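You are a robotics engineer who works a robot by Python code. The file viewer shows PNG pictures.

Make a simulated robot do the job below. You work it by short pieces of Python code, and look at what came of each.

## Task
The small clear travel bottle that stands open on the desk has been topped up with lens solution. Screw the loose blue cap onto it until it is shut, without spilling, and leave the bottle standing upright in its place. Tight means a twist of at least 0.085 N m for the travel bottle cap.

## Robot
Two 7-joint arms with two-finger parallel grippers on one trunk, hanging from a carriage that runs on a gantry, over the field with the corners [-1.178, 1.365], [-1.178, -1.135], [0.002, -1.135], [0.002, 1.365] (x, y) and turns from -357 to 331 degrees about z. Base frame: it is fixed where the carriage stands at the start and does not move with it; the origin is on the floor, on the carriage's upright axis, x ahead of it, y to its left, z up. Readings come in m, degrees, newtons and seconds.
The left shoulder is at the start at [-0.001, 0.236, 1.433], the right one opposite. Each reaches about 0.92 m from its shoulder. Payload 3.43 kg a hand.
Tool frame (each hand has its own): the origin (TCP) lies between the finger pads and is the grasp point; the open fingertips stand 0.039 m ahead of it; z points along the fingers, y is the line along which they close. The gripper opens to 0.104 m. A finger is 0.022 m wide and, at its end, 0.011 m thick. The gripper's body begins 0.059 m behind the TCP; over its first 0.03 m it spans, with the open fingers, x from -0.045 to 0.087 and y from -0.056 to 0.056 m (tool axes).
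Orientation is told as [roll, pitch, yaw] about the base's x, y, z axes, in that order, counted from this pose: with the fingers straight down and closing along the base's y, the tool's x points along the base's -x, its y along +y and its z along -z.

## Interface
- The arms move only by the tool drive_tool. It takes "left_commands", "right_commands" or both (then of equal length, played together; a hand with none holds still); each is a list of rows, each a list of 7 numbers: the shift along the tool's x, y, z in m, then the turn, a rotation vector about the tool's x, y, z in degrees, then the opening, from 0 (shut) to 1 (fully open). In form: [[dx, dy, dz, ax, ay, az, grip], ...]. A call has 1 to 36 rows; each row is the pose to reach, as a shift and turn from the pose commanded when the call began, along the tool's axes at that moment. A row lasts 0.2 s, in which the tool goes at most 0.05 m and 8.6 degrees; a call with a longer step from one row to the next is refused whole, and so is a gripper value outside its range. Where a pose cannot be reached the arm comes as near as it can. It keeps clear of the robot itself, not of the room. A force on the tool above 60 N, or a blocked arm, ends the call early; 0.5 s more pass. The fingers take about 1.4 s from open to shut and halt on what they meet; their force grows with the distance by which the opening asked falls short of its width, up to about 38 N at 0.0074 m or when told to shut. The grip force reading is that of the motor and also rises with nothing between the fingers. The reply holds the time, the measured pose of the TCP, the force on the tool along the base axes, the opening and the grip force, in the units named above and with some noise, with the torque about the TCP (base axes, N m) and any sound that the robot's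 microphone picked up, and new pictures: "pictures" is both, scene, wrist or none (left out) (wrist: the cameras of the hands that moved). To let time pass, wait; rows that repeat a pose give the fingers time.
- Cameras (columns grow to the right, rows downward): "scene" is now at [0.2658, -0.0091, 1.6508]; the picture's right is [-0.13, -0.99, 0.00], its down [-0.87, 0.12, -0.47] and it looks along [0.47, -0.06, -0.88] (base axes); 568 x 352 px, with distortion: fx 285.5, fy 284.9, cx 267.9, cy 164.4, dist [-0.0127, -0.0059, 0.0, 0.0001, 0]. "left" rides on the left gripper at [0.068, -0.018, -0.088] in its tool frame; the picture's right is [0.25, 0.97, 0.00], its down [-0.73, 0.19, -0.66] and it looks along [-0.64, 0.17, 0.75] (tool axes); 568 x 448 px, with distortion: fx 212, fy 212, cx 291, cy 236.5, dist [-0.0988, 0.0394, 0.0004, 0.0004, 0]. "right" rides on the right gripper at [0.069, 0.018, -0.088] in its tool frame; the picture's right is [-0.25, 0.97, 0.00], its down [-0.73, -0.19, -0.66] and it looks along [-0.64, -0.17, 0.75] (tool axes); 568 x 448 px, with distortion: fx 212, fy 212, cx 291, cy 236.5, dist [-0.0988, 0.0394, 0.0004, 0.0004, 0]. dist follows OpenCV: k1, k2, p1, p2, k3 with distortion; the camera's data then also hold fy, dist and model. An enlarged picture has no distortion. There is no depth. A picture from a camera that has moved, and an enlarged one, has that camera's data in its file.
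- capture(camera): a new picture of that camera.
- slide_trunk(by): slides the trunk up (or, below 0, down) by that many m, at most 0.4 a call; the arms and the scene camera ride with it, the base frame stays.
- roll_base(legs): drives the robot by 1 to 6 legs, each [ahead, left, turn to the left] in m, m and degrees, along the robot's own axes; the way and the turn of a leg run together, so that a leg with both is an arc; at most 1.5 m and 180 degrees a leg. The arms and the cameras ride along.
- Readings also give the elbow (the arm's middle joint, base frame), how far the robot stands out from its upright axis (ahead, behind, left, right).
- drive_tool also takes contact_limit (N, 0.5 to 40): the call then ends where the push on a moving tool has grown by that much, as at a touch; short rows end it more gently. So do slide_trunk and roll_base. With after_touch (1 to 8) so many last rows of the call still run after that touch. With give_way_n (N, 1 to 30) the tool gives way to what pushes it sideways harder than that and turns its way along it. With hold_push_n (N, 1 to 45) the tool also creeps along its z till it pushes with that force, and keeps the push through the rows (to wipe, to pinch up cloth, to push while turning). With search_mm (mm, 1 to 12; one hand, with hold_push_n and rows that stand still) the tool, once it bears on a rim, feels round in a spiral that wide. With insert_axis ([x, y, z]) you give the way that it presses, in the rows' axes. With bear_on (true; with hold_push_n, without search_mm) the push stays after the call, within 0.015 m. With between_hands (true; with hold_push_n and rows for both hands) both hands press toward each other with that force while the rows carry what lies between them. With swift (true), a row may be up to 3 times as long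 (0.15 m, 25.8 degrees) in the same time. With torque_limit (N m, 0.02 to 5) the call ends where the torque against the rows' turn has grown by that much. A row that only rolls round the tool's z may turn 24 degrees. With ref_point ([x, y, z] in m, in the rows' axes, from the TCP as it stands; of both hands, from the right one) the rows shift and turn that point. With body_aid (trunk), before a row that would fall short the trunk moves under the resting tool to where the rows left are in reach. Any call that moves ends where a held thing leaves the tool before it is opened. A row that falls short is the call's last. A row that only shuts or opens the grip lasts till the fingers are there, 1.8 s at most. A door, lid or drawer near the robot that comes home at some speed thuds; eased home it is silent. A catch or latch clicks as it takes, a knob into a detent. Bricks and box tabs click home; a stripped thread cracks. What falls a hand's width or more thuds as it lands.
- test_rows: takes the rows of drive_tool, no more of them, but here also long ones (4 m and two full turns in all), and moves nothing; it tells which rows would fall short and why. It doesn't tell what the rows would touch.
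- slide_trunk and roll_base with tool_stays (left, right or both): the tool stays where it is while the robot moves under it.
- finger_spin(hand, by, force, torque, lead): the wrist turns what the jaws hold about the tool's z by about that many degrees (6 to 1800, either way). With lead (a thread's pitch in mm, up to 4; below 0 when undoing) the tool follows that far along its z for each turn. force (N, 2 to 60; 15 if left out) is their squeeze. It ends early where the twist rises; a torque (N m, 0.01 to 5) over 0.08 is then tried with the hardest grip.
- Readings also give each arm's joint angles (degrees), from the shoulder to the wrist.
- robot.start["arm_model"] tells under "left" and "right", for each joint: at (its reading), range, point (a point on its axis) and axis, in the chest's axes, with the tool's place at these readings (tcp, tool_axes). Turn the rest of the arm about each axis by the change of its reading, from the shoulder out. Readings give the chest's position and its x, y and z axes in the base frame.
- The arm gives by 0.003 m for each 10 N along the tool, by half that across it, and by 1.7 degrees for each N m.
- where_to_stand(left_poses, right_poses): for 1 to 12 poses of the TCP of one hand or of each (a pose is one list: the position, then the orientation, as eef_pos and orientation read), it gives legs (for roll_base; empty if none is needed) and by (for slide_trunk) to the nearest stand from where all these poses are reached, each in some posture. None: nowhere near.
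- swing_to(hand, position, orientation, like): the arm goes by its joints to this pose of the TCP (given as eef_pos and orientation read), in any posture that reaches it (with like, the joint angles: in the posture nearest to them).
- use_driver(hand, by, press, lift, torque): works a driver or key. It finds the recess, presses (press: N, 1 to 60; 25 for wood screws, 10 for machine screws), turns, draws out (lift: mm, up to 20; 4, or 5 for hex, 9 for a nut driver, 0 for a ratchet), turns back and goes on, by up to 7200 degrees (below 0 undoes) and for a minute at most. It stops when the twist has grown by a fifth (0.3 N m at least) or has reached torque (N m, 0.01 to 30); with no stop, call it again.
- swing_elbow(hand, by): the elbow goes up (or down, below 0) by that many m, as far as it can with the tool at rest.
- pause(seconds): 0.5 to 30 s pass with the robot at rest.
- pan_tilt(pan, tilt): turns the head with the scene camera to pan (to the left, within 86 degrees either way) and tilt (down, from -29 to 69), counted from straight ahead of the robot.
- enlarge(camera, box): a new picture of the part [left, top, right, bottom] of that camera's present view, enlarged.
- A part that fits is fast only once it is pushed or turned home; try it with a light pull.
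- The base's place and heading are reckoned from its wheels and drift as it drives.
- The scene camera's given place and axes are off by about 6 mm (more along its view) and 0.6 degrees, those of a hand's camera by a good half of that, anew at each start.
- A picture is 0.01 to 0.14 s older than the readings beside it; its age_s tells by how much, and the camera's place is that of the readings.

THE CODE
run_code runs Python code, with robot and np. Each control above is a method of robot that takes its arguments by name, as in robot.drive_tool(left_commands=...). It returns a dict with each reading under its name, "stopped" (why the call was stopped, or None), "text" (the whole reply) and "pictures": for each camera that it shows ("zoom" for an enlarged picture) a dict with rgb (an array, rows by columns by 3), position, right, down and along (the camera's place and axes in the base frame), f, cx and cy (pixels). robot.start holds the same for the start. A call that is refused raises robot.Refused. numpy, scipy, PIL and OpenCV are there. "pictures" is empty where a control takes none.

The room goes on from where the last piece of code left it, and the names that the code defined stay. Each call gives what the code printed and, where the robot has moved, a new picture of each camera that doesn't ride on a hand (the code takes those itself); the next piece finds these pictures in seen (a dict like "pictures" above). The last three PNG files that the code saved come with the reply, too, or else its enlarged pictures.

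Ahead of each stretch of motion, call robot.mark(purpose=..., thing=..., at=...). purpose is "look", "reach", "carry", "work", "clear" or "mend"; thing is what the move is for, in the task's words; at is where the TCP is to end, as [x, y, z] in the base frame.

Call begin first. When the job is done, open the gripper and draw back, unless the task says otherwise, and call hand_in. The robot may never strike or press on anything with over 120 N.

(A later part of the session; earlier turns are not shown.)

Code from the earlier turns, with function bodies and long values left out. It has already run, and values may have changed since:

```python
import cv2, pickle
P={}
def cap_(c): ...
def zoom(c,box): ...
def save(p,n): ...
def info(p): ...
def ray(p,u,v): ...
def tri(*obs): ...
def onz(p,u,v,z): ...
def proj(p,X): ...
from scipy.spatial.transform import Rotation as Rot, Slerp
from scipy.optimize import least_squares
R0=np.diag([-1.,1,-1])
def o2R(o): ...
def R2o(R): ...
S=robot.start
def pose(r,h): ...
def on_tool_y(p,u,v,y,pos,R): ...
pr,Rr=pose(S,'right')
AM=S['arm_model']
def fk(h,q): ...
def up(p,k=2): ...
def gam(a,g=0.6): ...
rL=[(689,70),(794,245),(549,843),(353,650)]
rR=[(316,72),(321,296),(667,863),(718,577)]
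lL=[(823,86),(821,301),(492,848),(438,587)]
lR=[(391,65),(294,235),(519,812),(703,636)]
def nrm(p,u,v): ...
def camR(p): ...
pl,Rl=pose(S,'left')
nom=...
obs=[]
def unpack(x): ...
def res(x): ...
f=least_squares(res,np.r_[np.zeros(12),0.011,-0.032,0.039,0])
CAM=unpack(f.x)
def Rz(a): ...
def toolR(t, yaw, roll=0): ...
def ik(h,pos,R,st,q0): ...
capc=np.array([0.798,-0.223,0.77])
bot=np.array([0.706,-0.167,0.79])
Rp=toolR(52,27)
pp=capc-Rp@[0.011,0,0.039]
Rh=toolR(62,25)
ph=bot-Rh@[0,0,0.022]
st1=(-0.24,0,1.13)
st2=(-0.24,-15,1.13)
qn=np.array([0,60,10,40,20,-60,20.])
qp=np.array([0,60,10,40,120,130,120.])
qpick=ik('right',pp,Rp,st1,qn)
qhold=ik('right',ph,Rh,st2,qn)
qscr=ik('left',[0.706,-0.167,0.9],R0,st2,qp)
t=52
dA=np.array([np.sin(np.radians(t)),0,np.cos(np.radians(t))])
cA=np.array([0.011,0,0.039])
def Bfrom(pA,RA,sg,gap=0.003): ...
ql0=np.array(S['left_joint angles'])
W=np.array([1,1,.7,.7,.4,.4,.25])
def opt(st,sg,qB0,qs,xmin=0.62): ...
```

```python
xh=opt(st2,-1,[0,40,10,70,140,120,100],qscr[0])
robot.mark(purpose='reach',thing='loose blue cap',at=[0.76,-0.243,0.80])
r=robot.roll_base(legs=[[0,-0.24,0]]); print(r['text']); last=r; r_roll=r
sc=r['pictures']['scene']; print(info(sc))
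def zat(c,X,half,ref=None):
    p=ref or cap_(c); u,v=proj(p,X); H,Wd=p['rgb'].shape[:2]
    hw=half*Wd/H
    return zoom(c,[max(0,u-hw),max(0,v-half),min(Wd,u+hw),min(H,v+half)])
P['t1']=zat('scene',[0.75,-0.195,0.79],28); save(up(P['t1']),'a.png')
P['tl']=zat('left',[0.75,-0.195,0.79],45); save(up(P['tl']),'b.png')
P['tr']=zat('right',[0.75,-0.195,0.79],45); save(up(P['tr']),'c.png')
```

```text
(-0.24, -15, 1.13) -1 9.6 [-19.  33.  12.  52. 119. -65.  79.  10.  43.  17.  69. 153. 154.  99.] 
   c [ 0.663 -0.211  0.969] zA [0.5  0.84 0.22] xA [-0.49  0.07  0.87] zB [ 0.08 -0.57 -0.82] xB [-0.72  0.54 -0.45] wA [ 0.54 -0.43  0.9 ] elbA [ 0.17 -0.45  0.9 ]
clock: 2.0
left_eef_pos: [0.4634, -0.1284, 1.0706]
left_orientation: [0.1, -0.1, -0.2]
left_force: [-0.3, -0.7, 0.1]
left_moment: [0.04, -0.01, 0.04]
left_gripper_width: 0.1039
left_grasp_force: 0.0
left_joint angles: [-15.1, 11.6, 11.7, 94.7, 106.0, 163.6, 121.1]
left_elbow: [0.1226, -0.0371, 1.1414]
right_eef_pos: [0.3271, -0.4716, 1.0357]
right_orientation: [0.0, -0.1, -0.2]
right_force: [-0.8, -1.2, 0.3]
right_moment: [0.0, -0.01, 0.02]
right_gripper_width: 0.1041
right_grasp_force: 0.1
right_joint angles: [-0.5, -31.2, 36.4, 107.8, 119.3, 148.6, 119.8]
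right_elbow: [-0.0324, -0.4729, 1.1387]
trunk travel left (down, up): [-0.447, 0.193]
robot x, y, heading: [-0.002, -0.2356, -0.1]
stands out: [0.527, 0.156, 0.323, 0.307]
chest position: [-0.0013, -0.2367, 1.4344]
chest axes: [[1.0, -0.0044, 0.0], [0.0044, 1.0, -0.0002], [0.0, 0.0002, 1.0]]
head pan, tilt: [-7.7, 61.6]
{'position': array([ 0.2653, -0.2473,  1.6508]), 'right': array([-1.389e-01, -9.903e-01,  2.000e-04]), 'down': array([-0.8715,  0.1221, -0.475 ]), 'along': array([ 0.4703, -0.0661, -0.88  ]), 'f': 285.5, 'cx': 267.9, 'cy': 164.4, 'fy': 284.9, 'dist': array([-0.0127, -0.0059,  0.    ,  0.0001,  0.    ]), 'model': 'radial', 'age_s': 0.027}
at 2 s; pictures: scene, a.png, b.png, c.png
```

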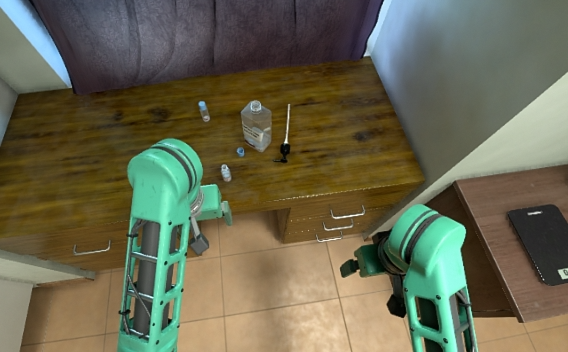

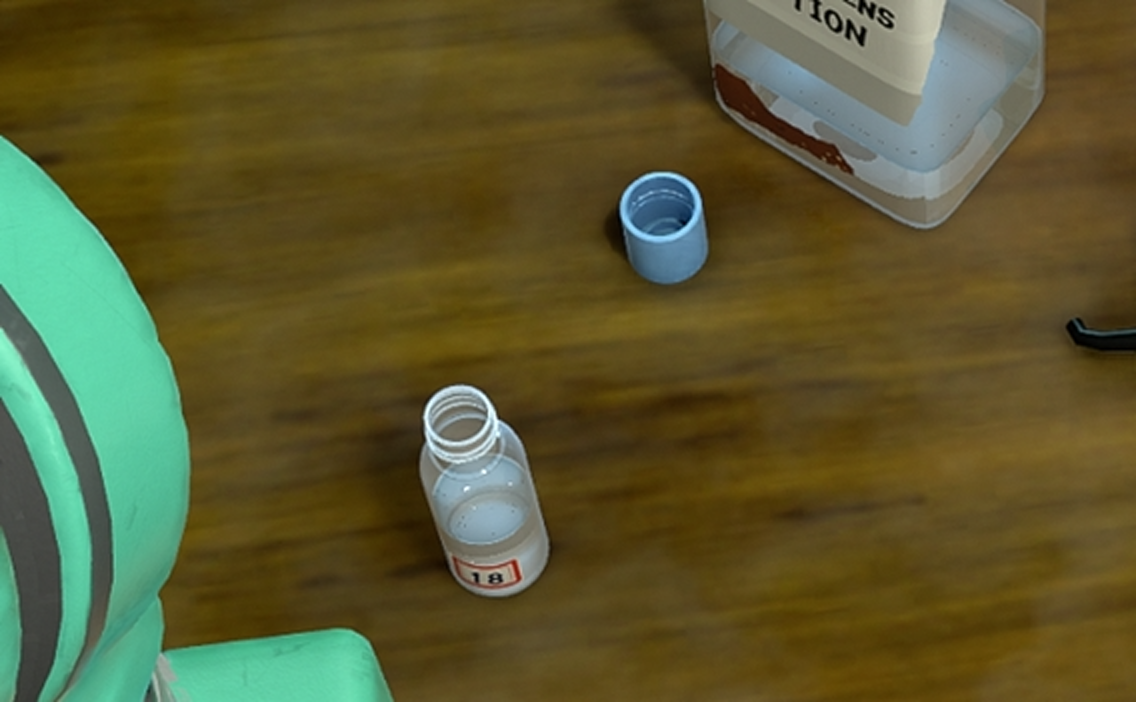

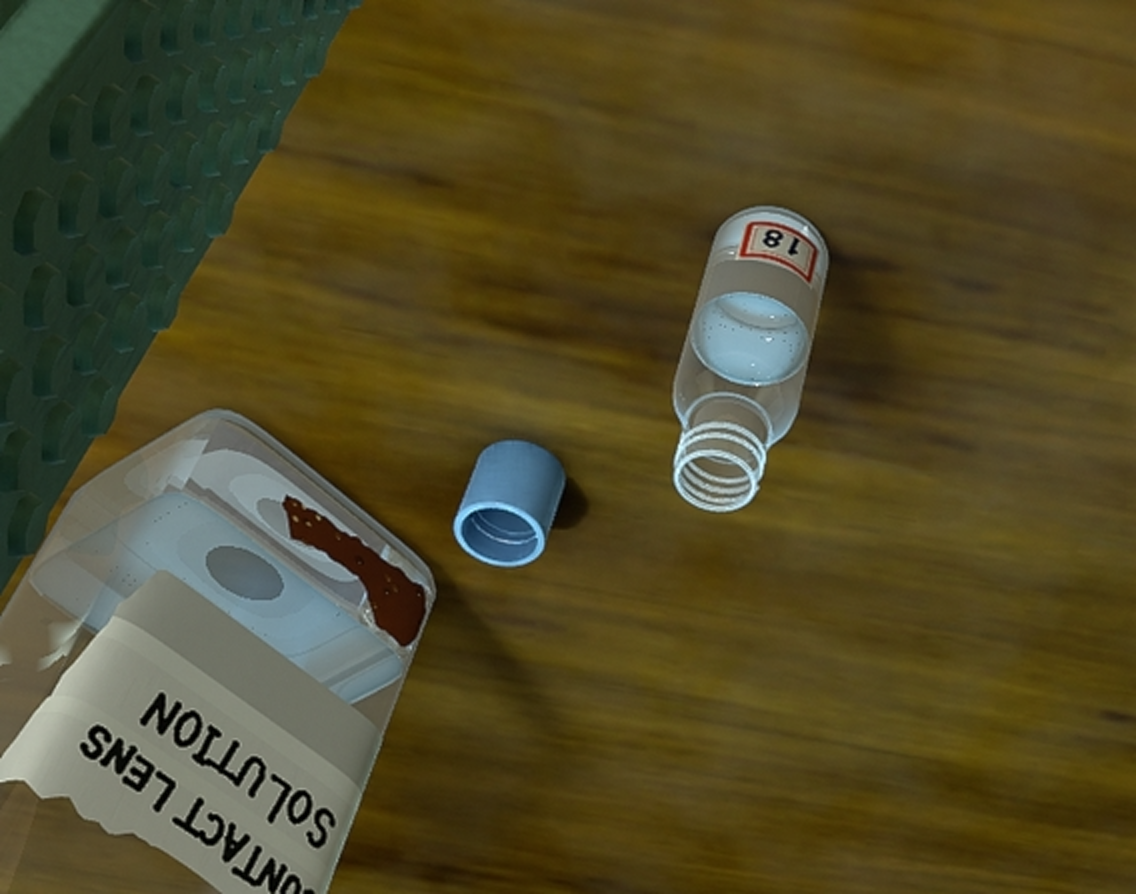

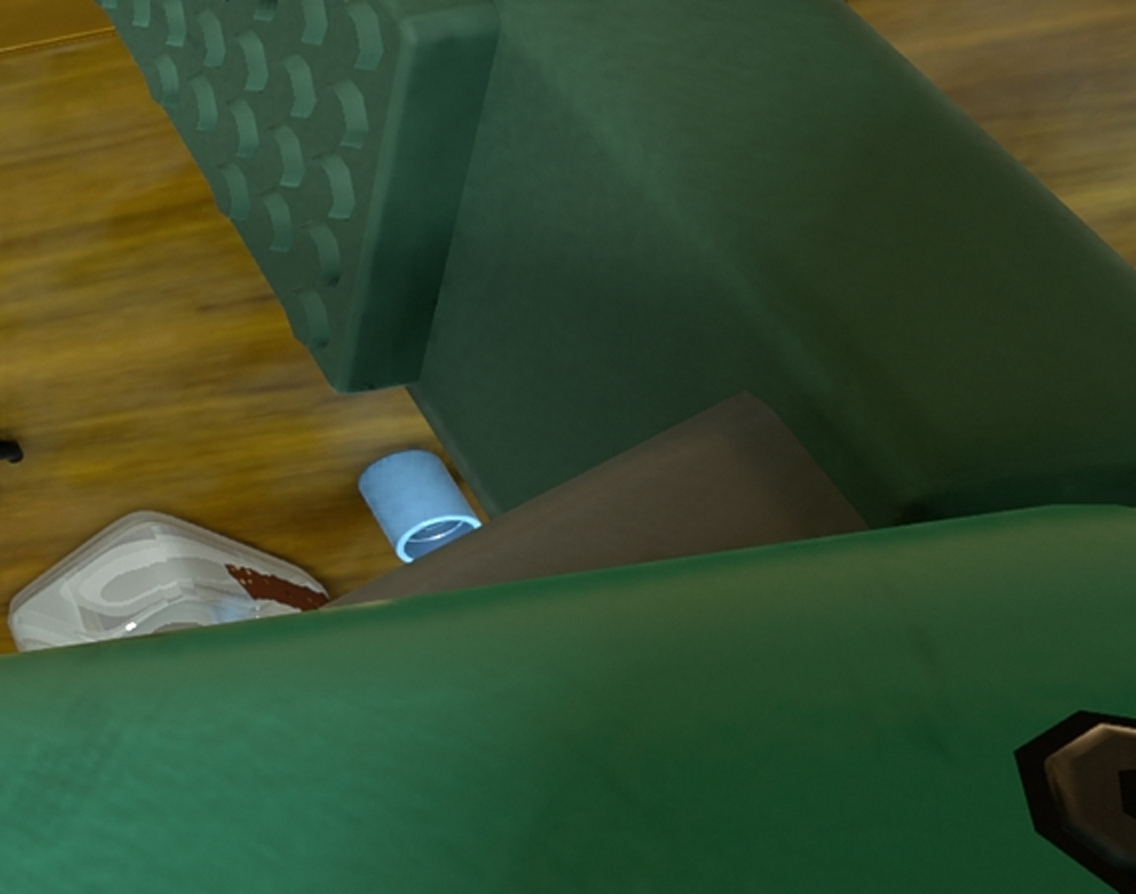

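```python
for i in range(3):
    rr=robot.capture(camera='left'); print(rr['pictures']['left']['position'],rr['pictures']['left']['along'],rr.get('left_eef_pos'))
print(rr['text'])
def toolpose(p,h):
    R=camR(p)@nom[h][1].T; U,_,V=np.linalg.svd(R); R=U@V
    return p['position']-R@nom[h][0],R
def fix(p,h):
    t_,R=toolpose(p,h); q=dict(p); q['position']=t_+R@CAM[h][0]; C=R@CAM[h][1]
    q['right'],q['down'],q['along']=C.T; return q
print(toolpose(P['tl'],'left')[0],toolpose(P['tr'],'right')[0],toolpose(P['l1'],'left')[0],toolpose(P['r1'],'right')[0])
H=lambda u,v:(u/2-.25,v/2-.25)
tl=fix(P['tl'],'left');tr=fix(P['tr'],'right');r1=fix(P['r1'],'right');l1=fix(P['lfL'],'left')
print('cap',tri((tl,*H(499,534)),(tr,*H(439,540)),(r1,273.5,299)))
print('cap',tri((tl,*H(499,534)),(tr,*H(439,540)),(r1,273.5,299),(P['t1'],*H(661,206)),(P['s2'],303,86)))
print('cap',tri((P['t1'],*H(661,206)),(P['s2'],303,86)))
print('mouth',tri((tl,*H(715,481)),(l1,*H(172,503)),(r1,411,281)))
print('mouth',tri((tl,*H(715,481)),(l1,*H(172,503)),(r1,411,281),(P['t1'],*H(459,416)),(P['s2'],240,197)))
print('mouth',tri((P['t1'],*H(459,416)),(P['s2'],240,197)))
print('label',tri((tl,*H(780,245)),(l1,*H(316,338)),(r1,376,128)))
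```

```text
[ 0.3947 -0.1465  1.1576] [ 0.6365  0.1629 -0.754 ] None
[ 0.3947 -0.1465  1.1576] [ 0.6365  0.1629 -0.754 ] None
[ 0.3947 -0.1465  1.1576] [ 0.6365  0.1629 -0.754 ] None
taken
[ 0.46247085 -0.12868877  1.06938508] [ 0.3270446  -0.47016717  1.03561269] [0.46344636 0.11065356 1.068613  ] [ 0.32844631 -0.2317      1.03487971]
cap (array([ 0.7873, -0.218 ,  0.7861]), [0.0009, 0.0014, 0.0006])
cap (array([ 0.7952, -0.2204,  0.7833]), [0.0045, 0.0047, 0.0036, 0.0042, 0.0071])
cap (array([ 0.7926, -0.2238,  0.7945]), [0.0008, 0.0008])
mouth (array([ 0.7001, -0.1634,  0.8422]), [0.0009, 0.0004, 0.0005])
mouth (array([ 0.7067, -0.1664,  0.8385]), [0.0036, 0.002, 0.0041, 0.0024, 0.0053])
mouth (array([ 0.7027, -0.1688,  0.8508]), [0.0004, 0.0004])
label (array([ 0.6882, -0.1607,  0.7732]), [0.0012, 0.0006, 0.001])
at 2 s; pictures: none, as the robot has not moved
```

```python
def ease(n):
    s=np.arange(1,n+1)/n; return 0.65*(0.5-0.5*np.cos(np.pi*s))+0.35*s
def rel(p0,R0_,p,R,g): return [float(v) for v in np.r_[R0_.T@(p-p0),Rot.from_matrix(R0_.T@R).as_rotvec(degrees=True),g]]
def path(p0,Ra,p1,Rb,g0,g1,n,ctrl=(),rs=(0,1),gs=(0,1)):
    sl=Slerp([0,1],Rot.from_matrix([Ra,Rb])); out=[]
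    for s in ease(n):
        pts=[np.array(p0)]+[np.array(c) for c in ctrl]+[np.array(p1)]
        while len(pts)>1: pts=[(1-s)*a+s*b for a,b in zip(pts,pts[1:])]
        k=float(np.clip((s-rs[0])/(rs[1]-rs[0]),0,1)); kg=float(np.clip((s-gs[0])/(gs[1]-gs[0]),0,1))
        out.append((pts[0],sl(k).as_matrix(),g0+(g1-g0)*kg))
    return out
def rows(p0,Ra,ps):
    R_=[rel(p0,Ra,*x) for x in ps]; prev=(p0,Ra); m=[0,0]
    for p,R,g in ps:
        m=[max(m[0],np.linalg.norm(p-prev[0])),max(m[1],np.degrees(Rot.from_matrix(prev[1].T@R).magnitude()))]; prev=(p,R)
    print('rows',len(R_),'max step',np.round(m,3)); return R_
capT=np.array([0.7873,-0.218,0.7861]); mouth=np.array([0.7001,-0.1634,0.8422])
DZ=0.30
Rp=toolR(52,30); pgr=capT-[0,0,0.010]-Rp@cA; ppre=pgr-0.05*Rp[:,2]+[0,0,0.02]
print(pgr,ppre,R2o(Rp))
stn=(-0.237,-0.2,1.434)
qpre=ik('right',ppre+[0,0,DZ],Rp,stn,qn); print(qpre, ik('right',pgr+[0,0,DZ],Rp,stn,qn))
pBc,RBc,_=fk('left',xh[7:]); pAc,RAc,_=fk('right',xh[:7])
chest=np.array(last['chest position'])
pLpre=chest+pBc-0.06*RBc[:,2]
print(pLpre,ik('left',pLpre,RBc,stn,xh[7:]))
pl,Rl=pose(last,'left')
Lrows=rows(pl,Rl,path(pl,Rl,pLpre,RBc,1,0.42,10))
print(robot.test_rows(left_commands=Lrows+[rel(pl,Rl,chest+pBc,RBc,0.42)])['text'])
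# joint-space swing preview
q0=np.array(last['right_joint angles'])
for s in np.linspace(0,1,6): print((chest+fk('right',q0+(qpre[0]-q0)*s)[0]).round(3))
```

```text
[ 0.76654991 -0.22998007  0.80877892] [ 0.73242804 -0.24968034  0.85956199] [  0. -52.  30.]
(array([-13.,  33.,  14.,  60.,  34., -67.,  -1.]), 0.0, 0.62) (array([-15.,  44.,   9.,  42.,  31., -53.,  -9.]), 0.0, 0.669)
[0.6084869  0.0164427  1.35722172] (array([ 13.,  39.,  39.,  54., 146., 163.,  89.]), 0.0, 0.582)
rows 10 max step [0.048 6.   ]
every row is in reach
[ 0.328 -0.47   1.037]
[ 0.46  -0.599  1.099]
[ 0.59  -0.585  1.246]
[ 0.69  -0.435  1.328]
[ 0.739 -0.281  1.273]
[ 0.733 -0.253  1.158]
at 2 s; pictures: scene
```

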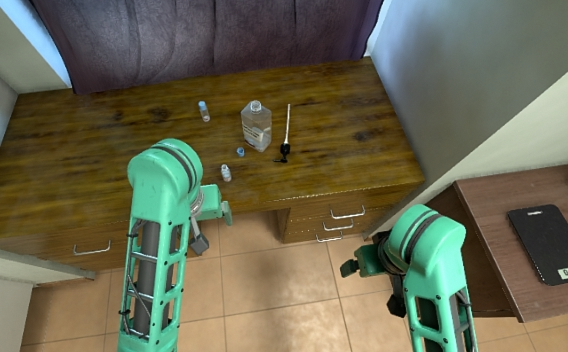

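```python
def show(r,hs=('left','right')):
    print('t',r['clock'],'stopped:',r['stopped'])
    for h in hs: print(' ',h,r[h+'_eef_pos'],r[h+'_orientation'],'F',r[h+'_force'],'M',r[h+'_moment'],'w',r[h+'_gripper_width'],r[h+'_grasp_force'],'q',r[h+'_joint angles'])
    print('  chest',r['chest position'],r['robot x, y, heading'])
    for l in r['text'].split('\n'):
        if l.split(':')[0] not in S: print('  >>',l)
robot.mark(purpose='reach',thing='loose blue cap',at=list(map(float,pgr)))
last=robot.swing_to(hand='right',position=list(map(float,ppre+[0,0,DZ])),orientation=[0,-52,30],like=list(map(float,qpre[0]))); show(last)
chest=np.array(last['chest position'])
pl,Rl=pose(last,'left')
Lrows=rows(pl,Rl,path(pl,Rl,chest+pBc,RBc,1,0.40,10))
Rrows=[[0,0,0,0,0,0,x[6]] for x in Lrows]
print(robot.test_rows(left_commands=Lrows,right_commands=Rrows)['text'])
```

```text
t 7.7 stopped: None
  left [0.4635, -0.1288, 1.0706] [0.1, -0.1, -0.2] F [0.6, 0.4, 0.4] M [0.01, 0.01, 0.04] w 0.1039 0.1 q [-15.1, 10.2, 15.0, 93.0, 105.3, 164.4, 120.4]
  right [0.7328, -0.2508, 1.1593] [0.2, -52.1, 29.8] F [0.5, 0.5, -0.6] M [0.01, 0.0, 0.04] w 0.1041 0.0 q [-13.5, 30.9, 21.0, 54.7, 33.9, -66.5, -1.0]
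  chest [-0.0013, -0.2386, 1.4285] [0.0021, -0.2386, 0.0]
rows 10 max step [0.041 6.   ]
every row is in reach
at 8 s; pictures: scene
```

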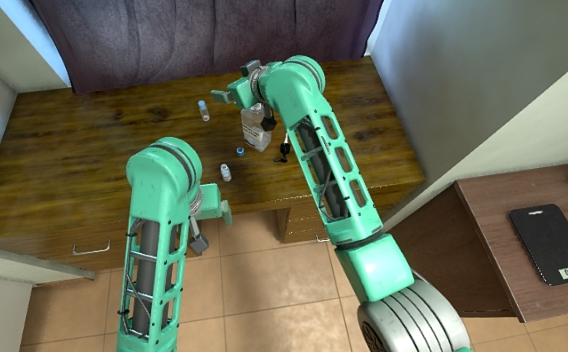

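```python
robot.mark(purpose='reach',thing='loose blue cap',at=list(map(float,chest+pBc-[0,0,DZ])))
last=robot.drive_tool(left_commands=Lrows,right_commands=Rrows,pictures='none'); show(last)
pr_=fix(cap_('right'),'right'); save(pr_,'a.png')
P['u1']=fix(zat('right',[0.76,-0.23,0.79],60,pr_),'right'); save(up(P['u1']),'b.png')
print(proj(P['u1'],capT)*2,proj(P['u1'],mouth)*2)
print([onz(tl,*H(*uv),0.76) for uv in [(218,408),(436,590)]])
```

```text
t 10.2 stopped: None
  left [0.6245, -0.0162, 1.3006] [-24.1, -26.5, -22.1] F [-0.9, -0.6, 0.2] M [0.0, 0.01, 0.01] w 0.0415 0.1 q [9.9, 42.6, 17.4, 68.7, 155.0, 151.3, 100.1]
  right [0.7329, -0.2511, 1.1582] [0.1, -52.1, 29.8] F [0.4, 0.1, -0.4] M [-0.01, 0.0, -0.03] w 0.0409 0.1 q [-13.5, 33.5, 13.2, 59.9, 33.9, -66.7, -0.9]
  chest [-0.0013, -0.2373, 1.4379] [0.0021, -0.2386, 0.0]
  >> left joints allow a turn about the tool's z of: [270.0, -70.0]
  >> right joints allow a turn about the tool's z of: [170.0, -170.0]
Traceback (most recent call last):
  File "code15", line 5, in <module>
    P['u1']=fix(zat('right',[0.76,-0.23,0.79],60,pr_),'right'); save(up(P['u1']),'b.png')
                ~~~^^^^^^^^^^^^^^^^^^^^^^^^^^^^^^^^^^
  File "code11", line 9, in zat
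    return zoom(c,[max(0,u-hw),max(0,v-half),min(Wd,u+hw),min(H,v+half)])
  File "code2", line 7, in zoom
    return robot.enlarge(camera=c,box=[int(v) for v in box])['pictures']['zoom']
           ~~~~~~~~~~~~~^^^^^^^^^^^^^^^^^^^^^^^^^^^^^^^^^^^^
Refused: -1285 is not a number from 0 to 448
at 10 s; pictures: scene, a.png
```

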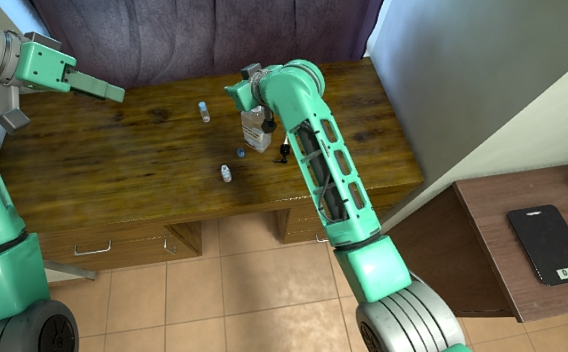

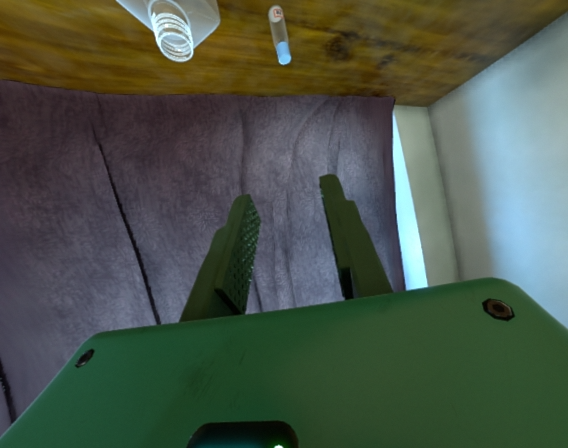

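```python
cs=[onz(tl,*H(*uv),0.76) for uv in [(218,408),(436,590)]]; print(cs)
print('big mouth',tri((pr_,175,46),(fix(P['l2'],'left'),92,401)))
n=np.array([-(cs[1]-cs[0])[1],(cs[1]-cs[0])[0],0]);n/=np.linalg.norm(n)
pr,Rr_=pose(last,'right')
cl=[(pr+Rr_@np.array(v)-cs[0])@n for v in [(-0.011,-0.033,0.039),(-0.011,-0.042,0.0),(-0.045,-0.056,-0.059)]]
print(cl)
if min(cl)>0.012:
    robot.mark(purpose='reach',thing='loose blue cap',at=list(map(float,pgr)))
    last=robot.slide_trunk(by=-0.30); show(last)
    pr_=fix(cap_('right'),'right'); save(pr_,'a.png')
    P['u1']=fix(zat('right',capT-[0,0,0.013],40,pr_),'right'); save(up(P['u1']),'b.png')
    pl_=fix(cap_('left'),'left'); save(pl_,'c.png')
```

```text
[array([ 0.7862, -0.2952,  0.76  ]), array([ 0.8403, -0.2388,  0.76  ])]
big mouth (array([ 0.8313, -0.2862,  0.9694]), [0.0009, 0.0009])
[np.float64(0.026794699115392537), np.float64(0.026776681528586078), np.float64(0.02048605021228682)]
t 15.4 stopped: None
  left [0.6245, -0.0179, 1.003] [-24.0, -26.6, -21.9] F [0.4, 0.0, -0.1] M [-0.01, -0.04, 0.02] w 0.0415 0.1 q [9.9, 41.9, 19.1, 67.8, 155.1, 151.1, 100.3]
  right [0.7322, -0.2515, 0.8609] [0.1, -52.1, 29.8] F [0.6, 0.7, -0.5] M [0.03, 0.0, 0.01] w 0.0409 0.1 q [-13.5, 34.3, 11.6, 61.1, 34.0, -67.1, -0.6]
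  chest [-0.0027, -0.2372, 1.1357] [0.0021, -0.2386, 0.0]
at 15 s; pictures: scene, a.png, b.png, c.png
```

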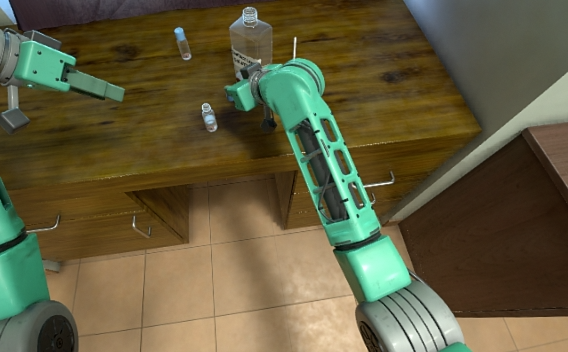

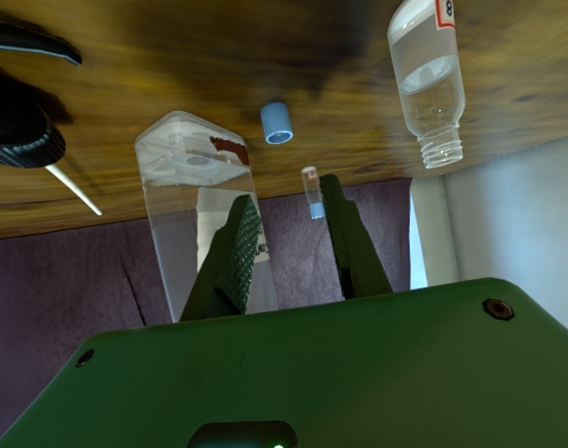

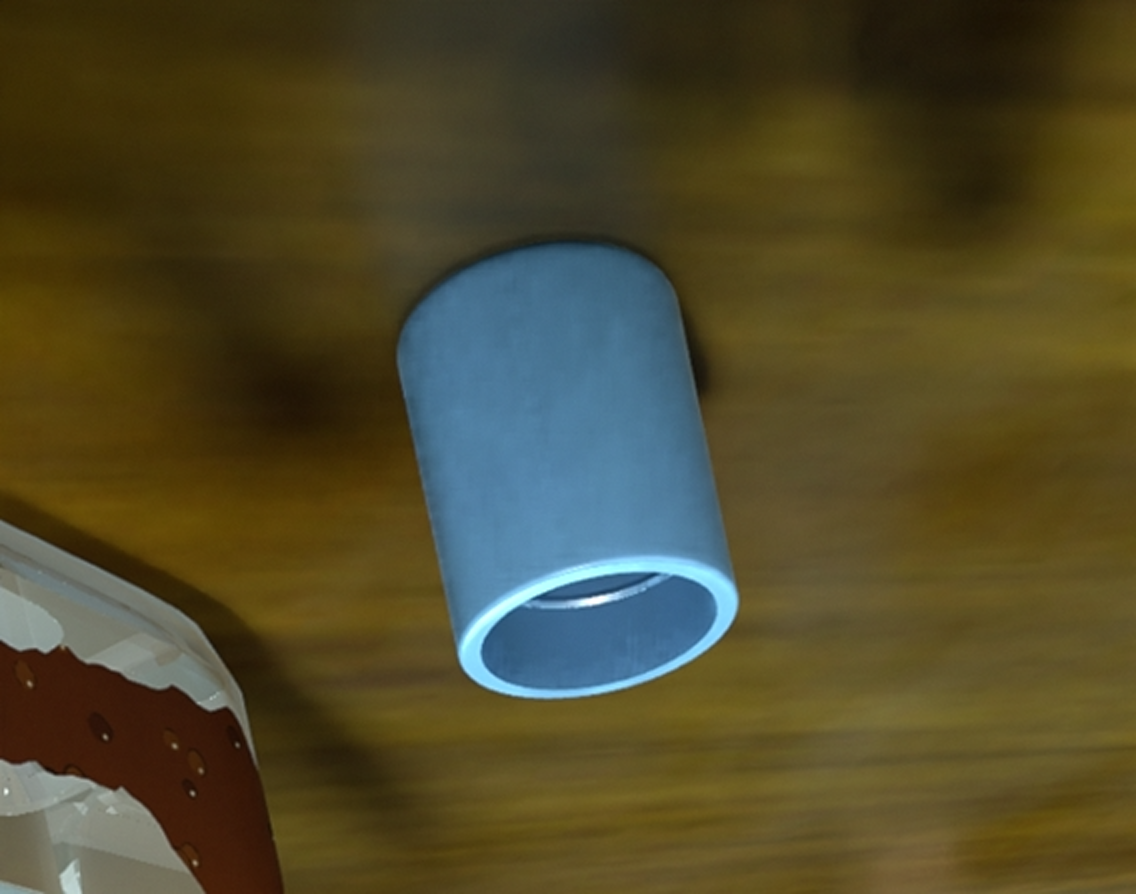

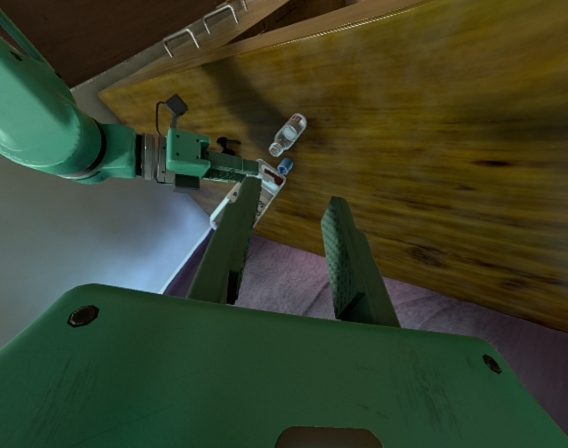

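```python
def circ(c,r,ax=(0,0,1),n=72):
    ax=np.array(ax,float);ax/=np.linalg.norm(ax);a=np.cross(ax,[1,0.1,0.05]);a/=np.linalg.norm(a);b=np.cross(ax,a)
    t=np.linspace(0,2*np.pi,n+1)[:,None]; return np.array(c)+r*(np.cos(t)*a+np.sin(t)*b)
def draw(img,p,X,col=(255,0,0),k=2):
    uv=(proj(p,np.array(X))+0.5)*k-0.5
    cv2.polylines(img,[np.round(uv*16).astype(np.int32)],False,col,1,cv2.LINE_AA,4); return img
def pads(img,p,pos,R,w,col=(255,255,0)):
    for s in (-1,1):
        y=s*(w/2+0.0006); draw(img,p,[pos+R@np.array(v) for v in [(.0107,y,-.0305),(.0107,y,.0384),(-.0107,y,.0384),(-.0107,y,-.0305),(.0107,y,-.0305)]],col)
    return img
u1=P['u1']
P['u2']=u2=fix(zat('left',[0.765,-0.225,0.81],28,pl_),'left')
c_,e=tri((tl,*H(499,534)),(tr,*H(439,540)),(r1,273.5,299),(u1,*H(599,632)),(u1,*H(599,632))); print(c_,e)
tp,tR=toolpose(cap_('right'),'right'); print(tp,R2o(tR))
for p,n in ((u1,'a.png'),(u2,'b.png')):
    im=gam(up(p),0.75)
    draw(im,p,circ(c_,0.0115));draw(im,p,circ(c_-[0,0,0.026],0.0115)); pads(im,p,tp,tR,0.0409); save(im,n)
P['u3']=u3=fix(zoom('right',[320,0,540,180]),'right'); save(up(u3),'c.png')
```

```text
[ 0.788  -0.2182  0.7859] [0.0013, 0.0011, 0.0009, 0.0006, 0.0006]
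[ 0.73113985 -0.24886503  0.86172538] [  0.12152205 -51.97655758  29.9100919 ]
at 15 s; pictures: a.png, b.png, c.png
```

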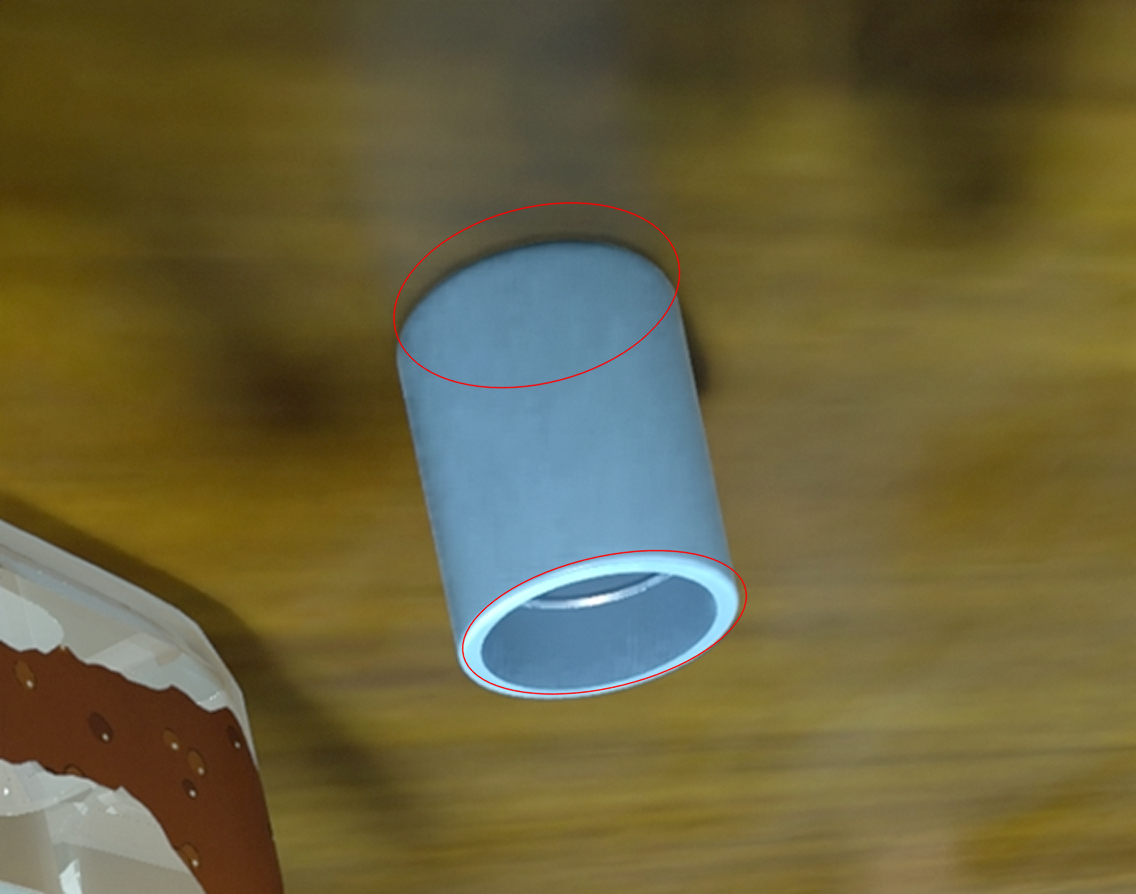

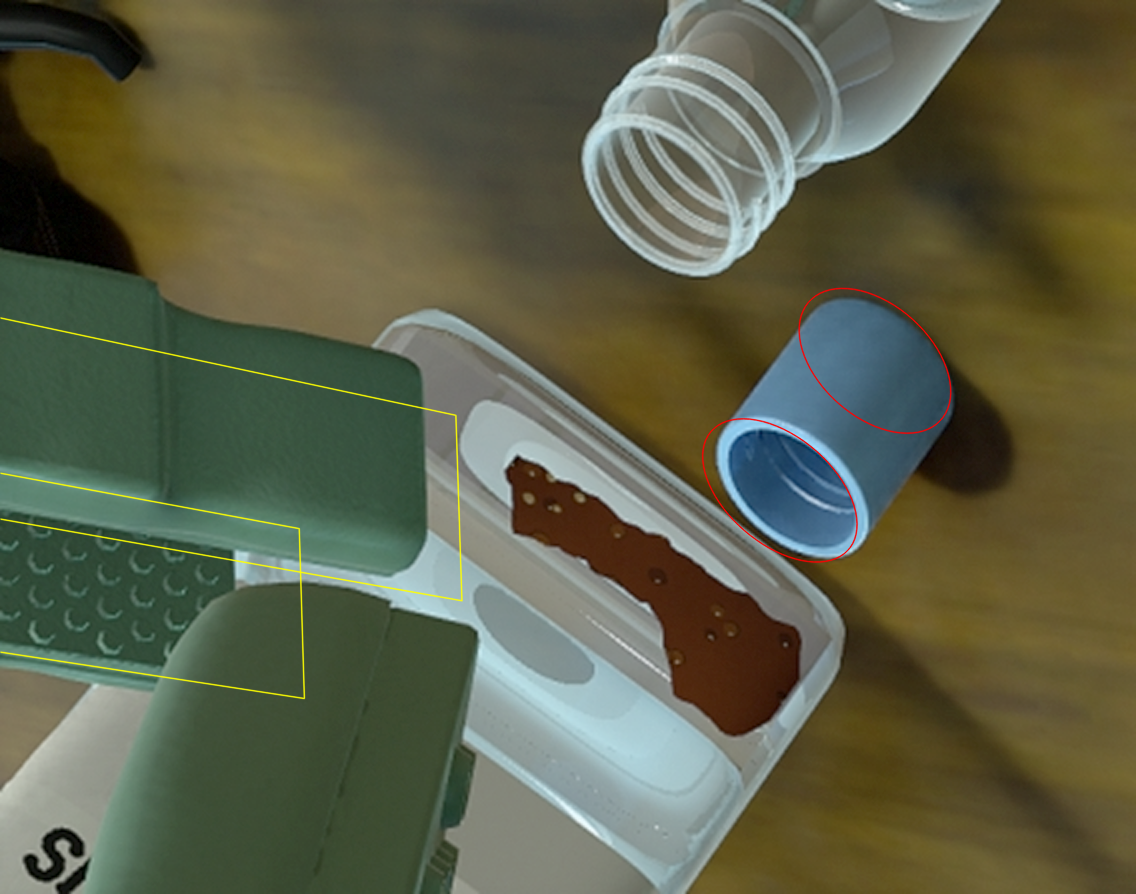

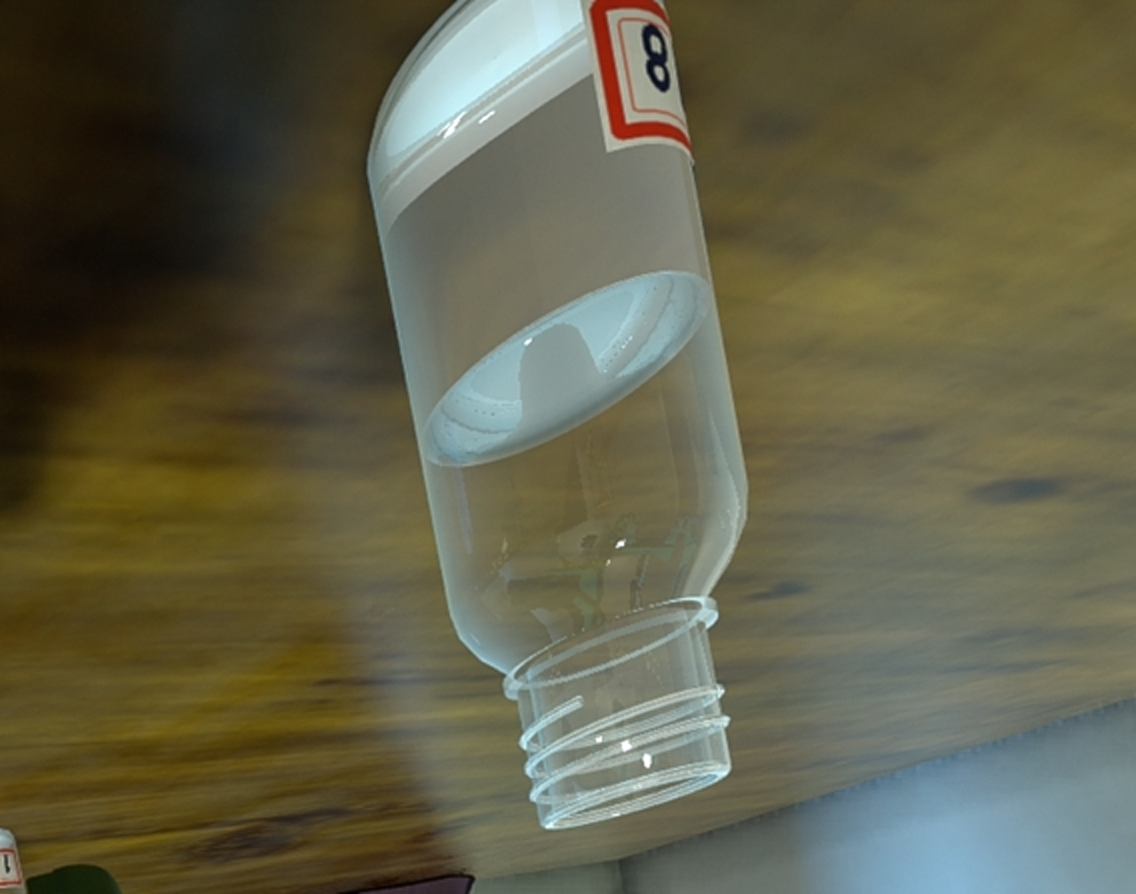

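```python
P['v1']=v1=fix(zoom('right',[205,165,385,320]),'right'); im=gam(up(v1),0.45); pads(im,v1,tp-0.009*tR[:,2],tR,0.0409); save(im,'a.png')
tpl,tRl=toolpose(cap_('left'),'left')
P['v2']=v2=fix(zoom('left',[205,165,385,325]),'left'); im=gam(up(v2),0.45); pads(im,v2,tpl-0.009*tRl[:,2],tRl,0.0415); save(im,'b.png')
P['v3']=v3=fix(zoom('left',[135,85,300,215]),'left'); im=gam(up(v3),0.6); pads(im,v3,tp-0.009*tR[:,2],tR,0.0409); save(im,'c.png')
```

```text
at 15 s; pictures: a.png, b.png, c.png
```

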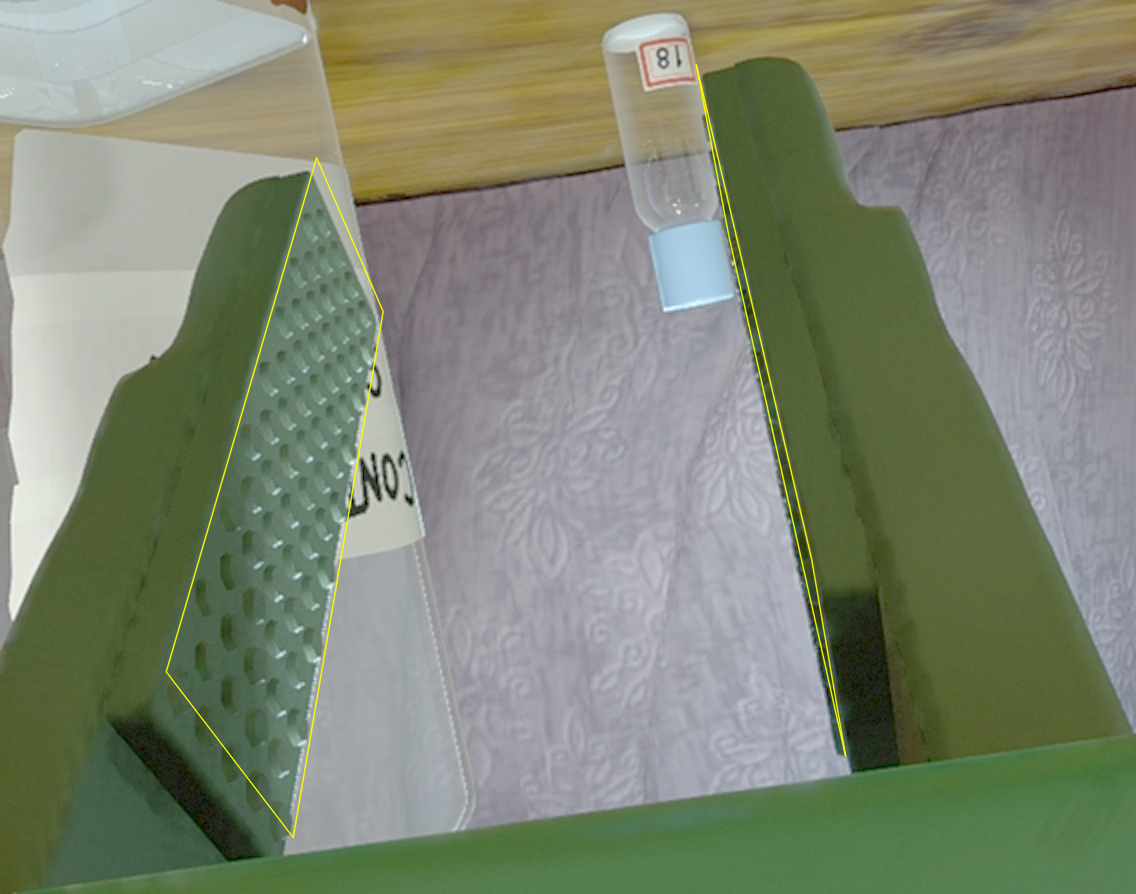

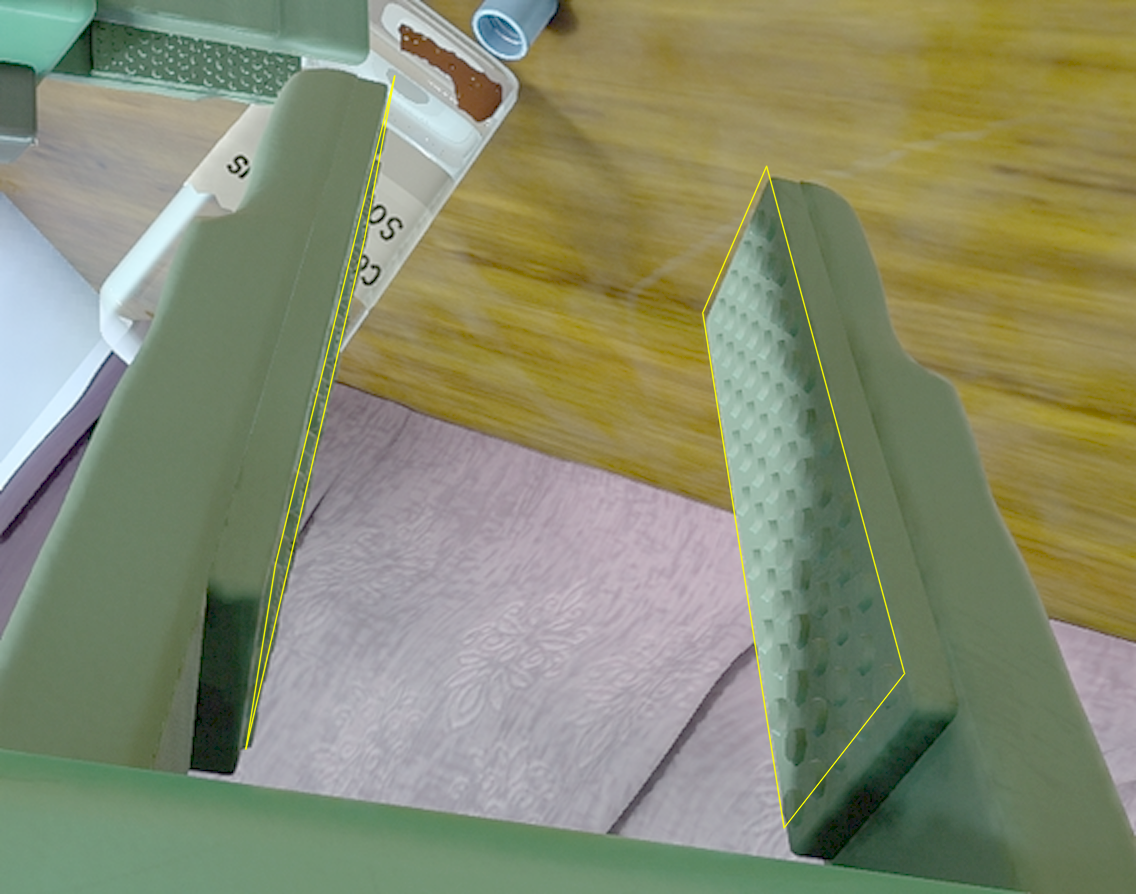

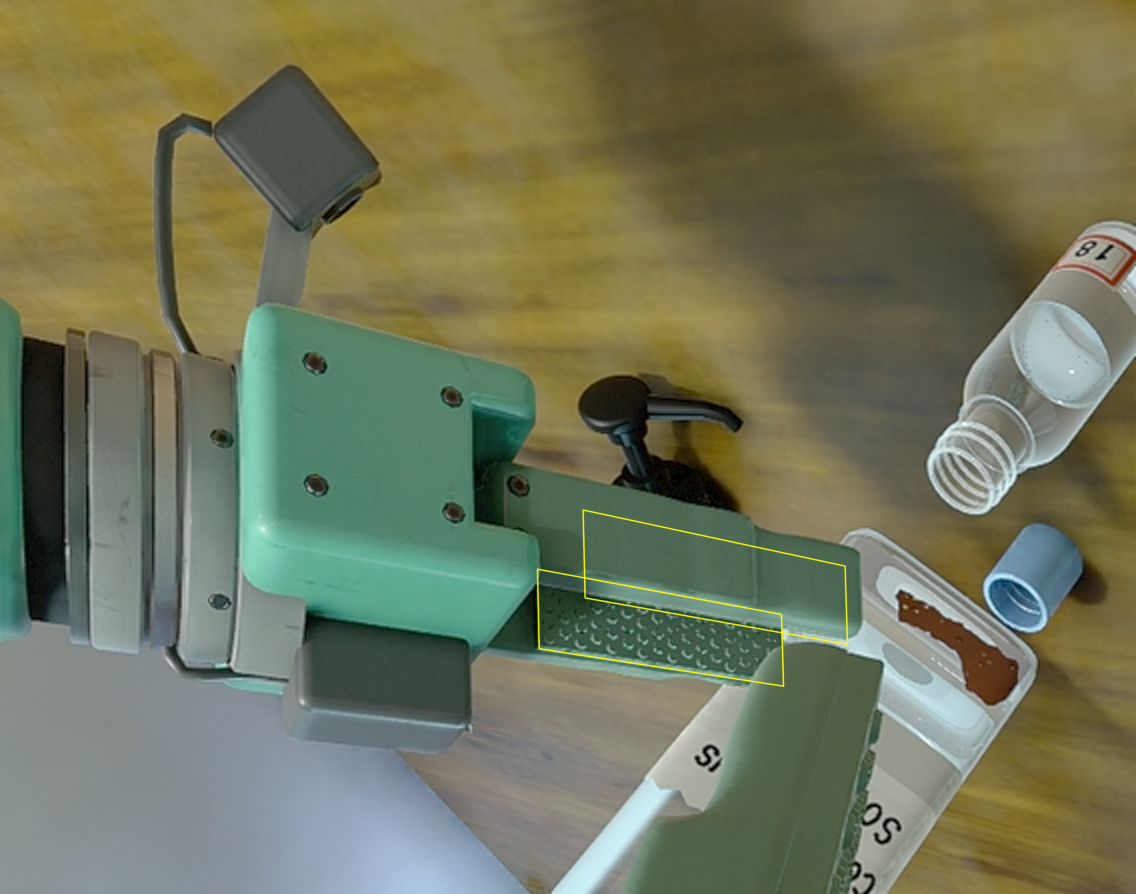

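```python
obs2=obs+[('right',-1,0,nrm(v1,*H(310,170)),0.0409),('right',-1,1,nrm(v1,*H(379,324)),0.0409),('right',1,0,nrm(v1,*H(701,75)),0.0409),('right',1,3,nrm(v1,*H(822,590)),0.0409),('right',-1,3,nrm(v1,*H(156,706)),0.0409),
 ('left',-1,0,nrm(v2,*H(387,83)),0.0415),('left',1,0,nrm(v2,*H(770,177)),0.0415),('left',1,1,nrm(v2,*H(705,325)),0.0415),('left',1,3,nrm(v2,*H(914,707)),0.0415),('left',1,2,nrm(v2,*H(791,855)),0.0415),('left',-1,3,nrm(v2,*H(262,594)),0.0415)]
def res2(x):
    C=unpack(x); hw,z1,z2,dy,k=x[12:17]; r=[]
    for h,s,i,n,w in obs2:
        X=np.array([[hw,-hw,-hw,hw][i],s*(w/2+dy),[z2,z2,z1,z1][i]-k*(0.104-w)/2])
        c=C[h][1].T@(X-C[h][0]); r+=list((c[:2]/c[2]-n)/0.0015)
    for j in range(2): r+=list(x[6*j:6*j+3]/0.003)+list(x[6*j+3:6*j+6]/0.005)
    r+=[(z2-0.0385)/0.0007,(dy-0.0004)/0.0005]
    return np.array(r)
f2=least_squares(res2,np.r_[np.zeros(12),0.011,-0.032,0.039,0,0.36]); print(f2.x.round(4),f2.cost)
CAM_old=CAM; CAM2=unpack(f2.x); KS=f2.x[16]
def refix(p,h,old,new):
    R=camR(p)@old[h][1].T; t_=p['position']-R@old[h][0]; q=dict(p); q['position']=t_+R@new[h][0]; q['right'],q['down'],q['along']=(R@new[h][1]).T; return q
tl,l1,u2,v3=[refix(p,'left',CAM_old,CAM2) for p in (tl,l1,u2,v3)]
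tr,r1,u1,u3=[refix(p,'right',CAM_old,CAM2) for p in (tr,r1,u1,u3)]
CAM=CAM2
print('cap',tri((tl,*H(499,534)),(tr,*H(439,540)),(r1,273.5,299),(u1,*H(599,632)),(u2,*H(793,487))))
print('cap',tri((u1,*H(599,632)),(u2,*H(793,487))))
print('mouth',tri((tl,*H(715,481)),(l1,*H(172,503)),(r1,411,281),(u2,*H(661,196)),(u3,*H(634,795))))
print('mouth',tri((u2,*H(661,196)),(u3,*H(634,795))))
hous=[on_tool_y(v3,*H(*uv),0.022,tp,tR) for uv in [(290,66),(382,175),(158,130),(185,114)]]; print(hous)
cA=np.array([0.011,0,0.039-KS*(0.104-0.0225)/2]); print(cA)
print([round(0.7745+(Rp@(h_-cA))[2],4) for h_ in hous])
```

```text
[-2.700e-03  1.000e-03 -1.000e-04 -6.700e-03  7.700e-03  5.000e-04
  5.000e-04 -4.000e-04  8.000e-04  8.000e-03  2.300e-03 -2.000e-04
  1.070e-02 -3.080e-02  3.850e-02  1.000e-03  3.676e-01] 17.593314495902217
cap (array([ 0.7888, -0.2177,  0.7855]), [0.0012, 0.0017, 0.0004, 0.0006, 0.0012])
cap (array([ 0.7893, -0.2178,  0.7847]), [0.0008, 0.0008])
mouth (array([ 0.6991, -0.163 ,  0.8437]), [0.0012, 0.0005, 0.0003, 0.0006, 0.0004])
mouth (array([ 0.6991, -0.1623,  0.8438]), [0.0002, 0.0002])
[array([ 0.0946,  0.022 , -0.1   ]), array([ 0.0769,  0.022 , -0.0823]), array([ 0.0709,  0.022 , -0.1238]), array([ 0.0762,  0.022 , -0.1192])]
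[0.011      0.         0.02401992]
[np.float64(0.785), np.float64(0.788), np.float64(0.8183), np.float64(0.8113)]
at 15 s; pictures: none, as the robot has not moved
```

```python
def pads(img,p,pos,R,w,col=(255,255,0)):
    dz=-KS*(0.104-w)/2
    for s in (-1,1):
        y=s*(w/2+0.001); draw(img,p,[pos+R@np.array(v) for v in [(.0107,y,-.0308+dz),(.0107,y,.0385+dz),(-.0107,y,.0385+dz),(-.0107,y,-.0308+dz),(.0107,y,-.0308+dz)]],col)
    return img
def tpose(h): return toolpose(cap_(h),h)
FL=lambda v:[float(a) for a in v]
capT=np.array([0.7890,-0.2179,0.7854]); mouth=np.array([0.6991,-0.1627,0.8437])
pgr=capT-[0,0,0.0115]-Rp@cA
rw=rows(tp,tR,path(tp,tR,pgr,Rp,0.40,0.40,7,ctrl=[pgr-0.02*Rp[:,2]+[0,0,0.012]]))
print(robot.test_rows(right_commands=rw)['text'])
robot.mark(purpose='reach',thing='loose blue cap',at=FL(pgr))
last=robot.drive_tool(right_commands=rw,pictures='none'); show(last)
tp,tR=tpose('right'); print(tp,pgr,R2o(tR))
pr_=fix(cap_('right'),'right'); pl_=fix(cap_('left'),'left')
w1=fix(zat('right',capT-[0,0,0.008],45,pr_),'right'); w2=fix(zat('left',capT,28,pl_),'left')
for p,n in ((w1,'a.png'),(w2,'b.png')):
    im=gam(up(p),0.65)
    draw(im,p,circ(capT,0.0114));draw(im,p,circ(capT-[0,0,0.0235],0.0114)); pads(im,p,tp,tR,last['right_gripper_width']); save(im,n)
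```

```text
rows 7 max step [0.017 0.015]
every row is in reach
t 17.1 stopped: None
  left [0.6242, -0.018, 1.0025] [-24.0, -26.6, -21.9] F [0.0, 0.0, 0.0] M [-0.01, 0.0, 0.0] w 0.0415 0.0 q [9.9, 41.8, 19.1, 67.8, 155.1, 151.1, 100.4]
  right [0.7796, -0.2253, 0.7941] [0.1, -52.1, 29.8] F [0.3, 0.2, 0.3] M [-0.01, 0.02, -0.03] w 0.0409 0.1 q [-14.6, 53.4, -0.9, 36.5, 31.4, -46.0, -12.9]
  chest [-0.0029, -0.2372, 1.1357] [0.0021, -0.2386, 0.0]
  >> right joints allow a turn about the tool's z of: [190.0, -160.0]
[ 0.78014867 -0.22468818  0.79523011] [ 0.77847287 -0.22397784  0.79735626] [ 5.16815953e-02 -5.19721082e+01  2.99525262e+01]
at 17 s; pictures: scene, a.png, b.png
```

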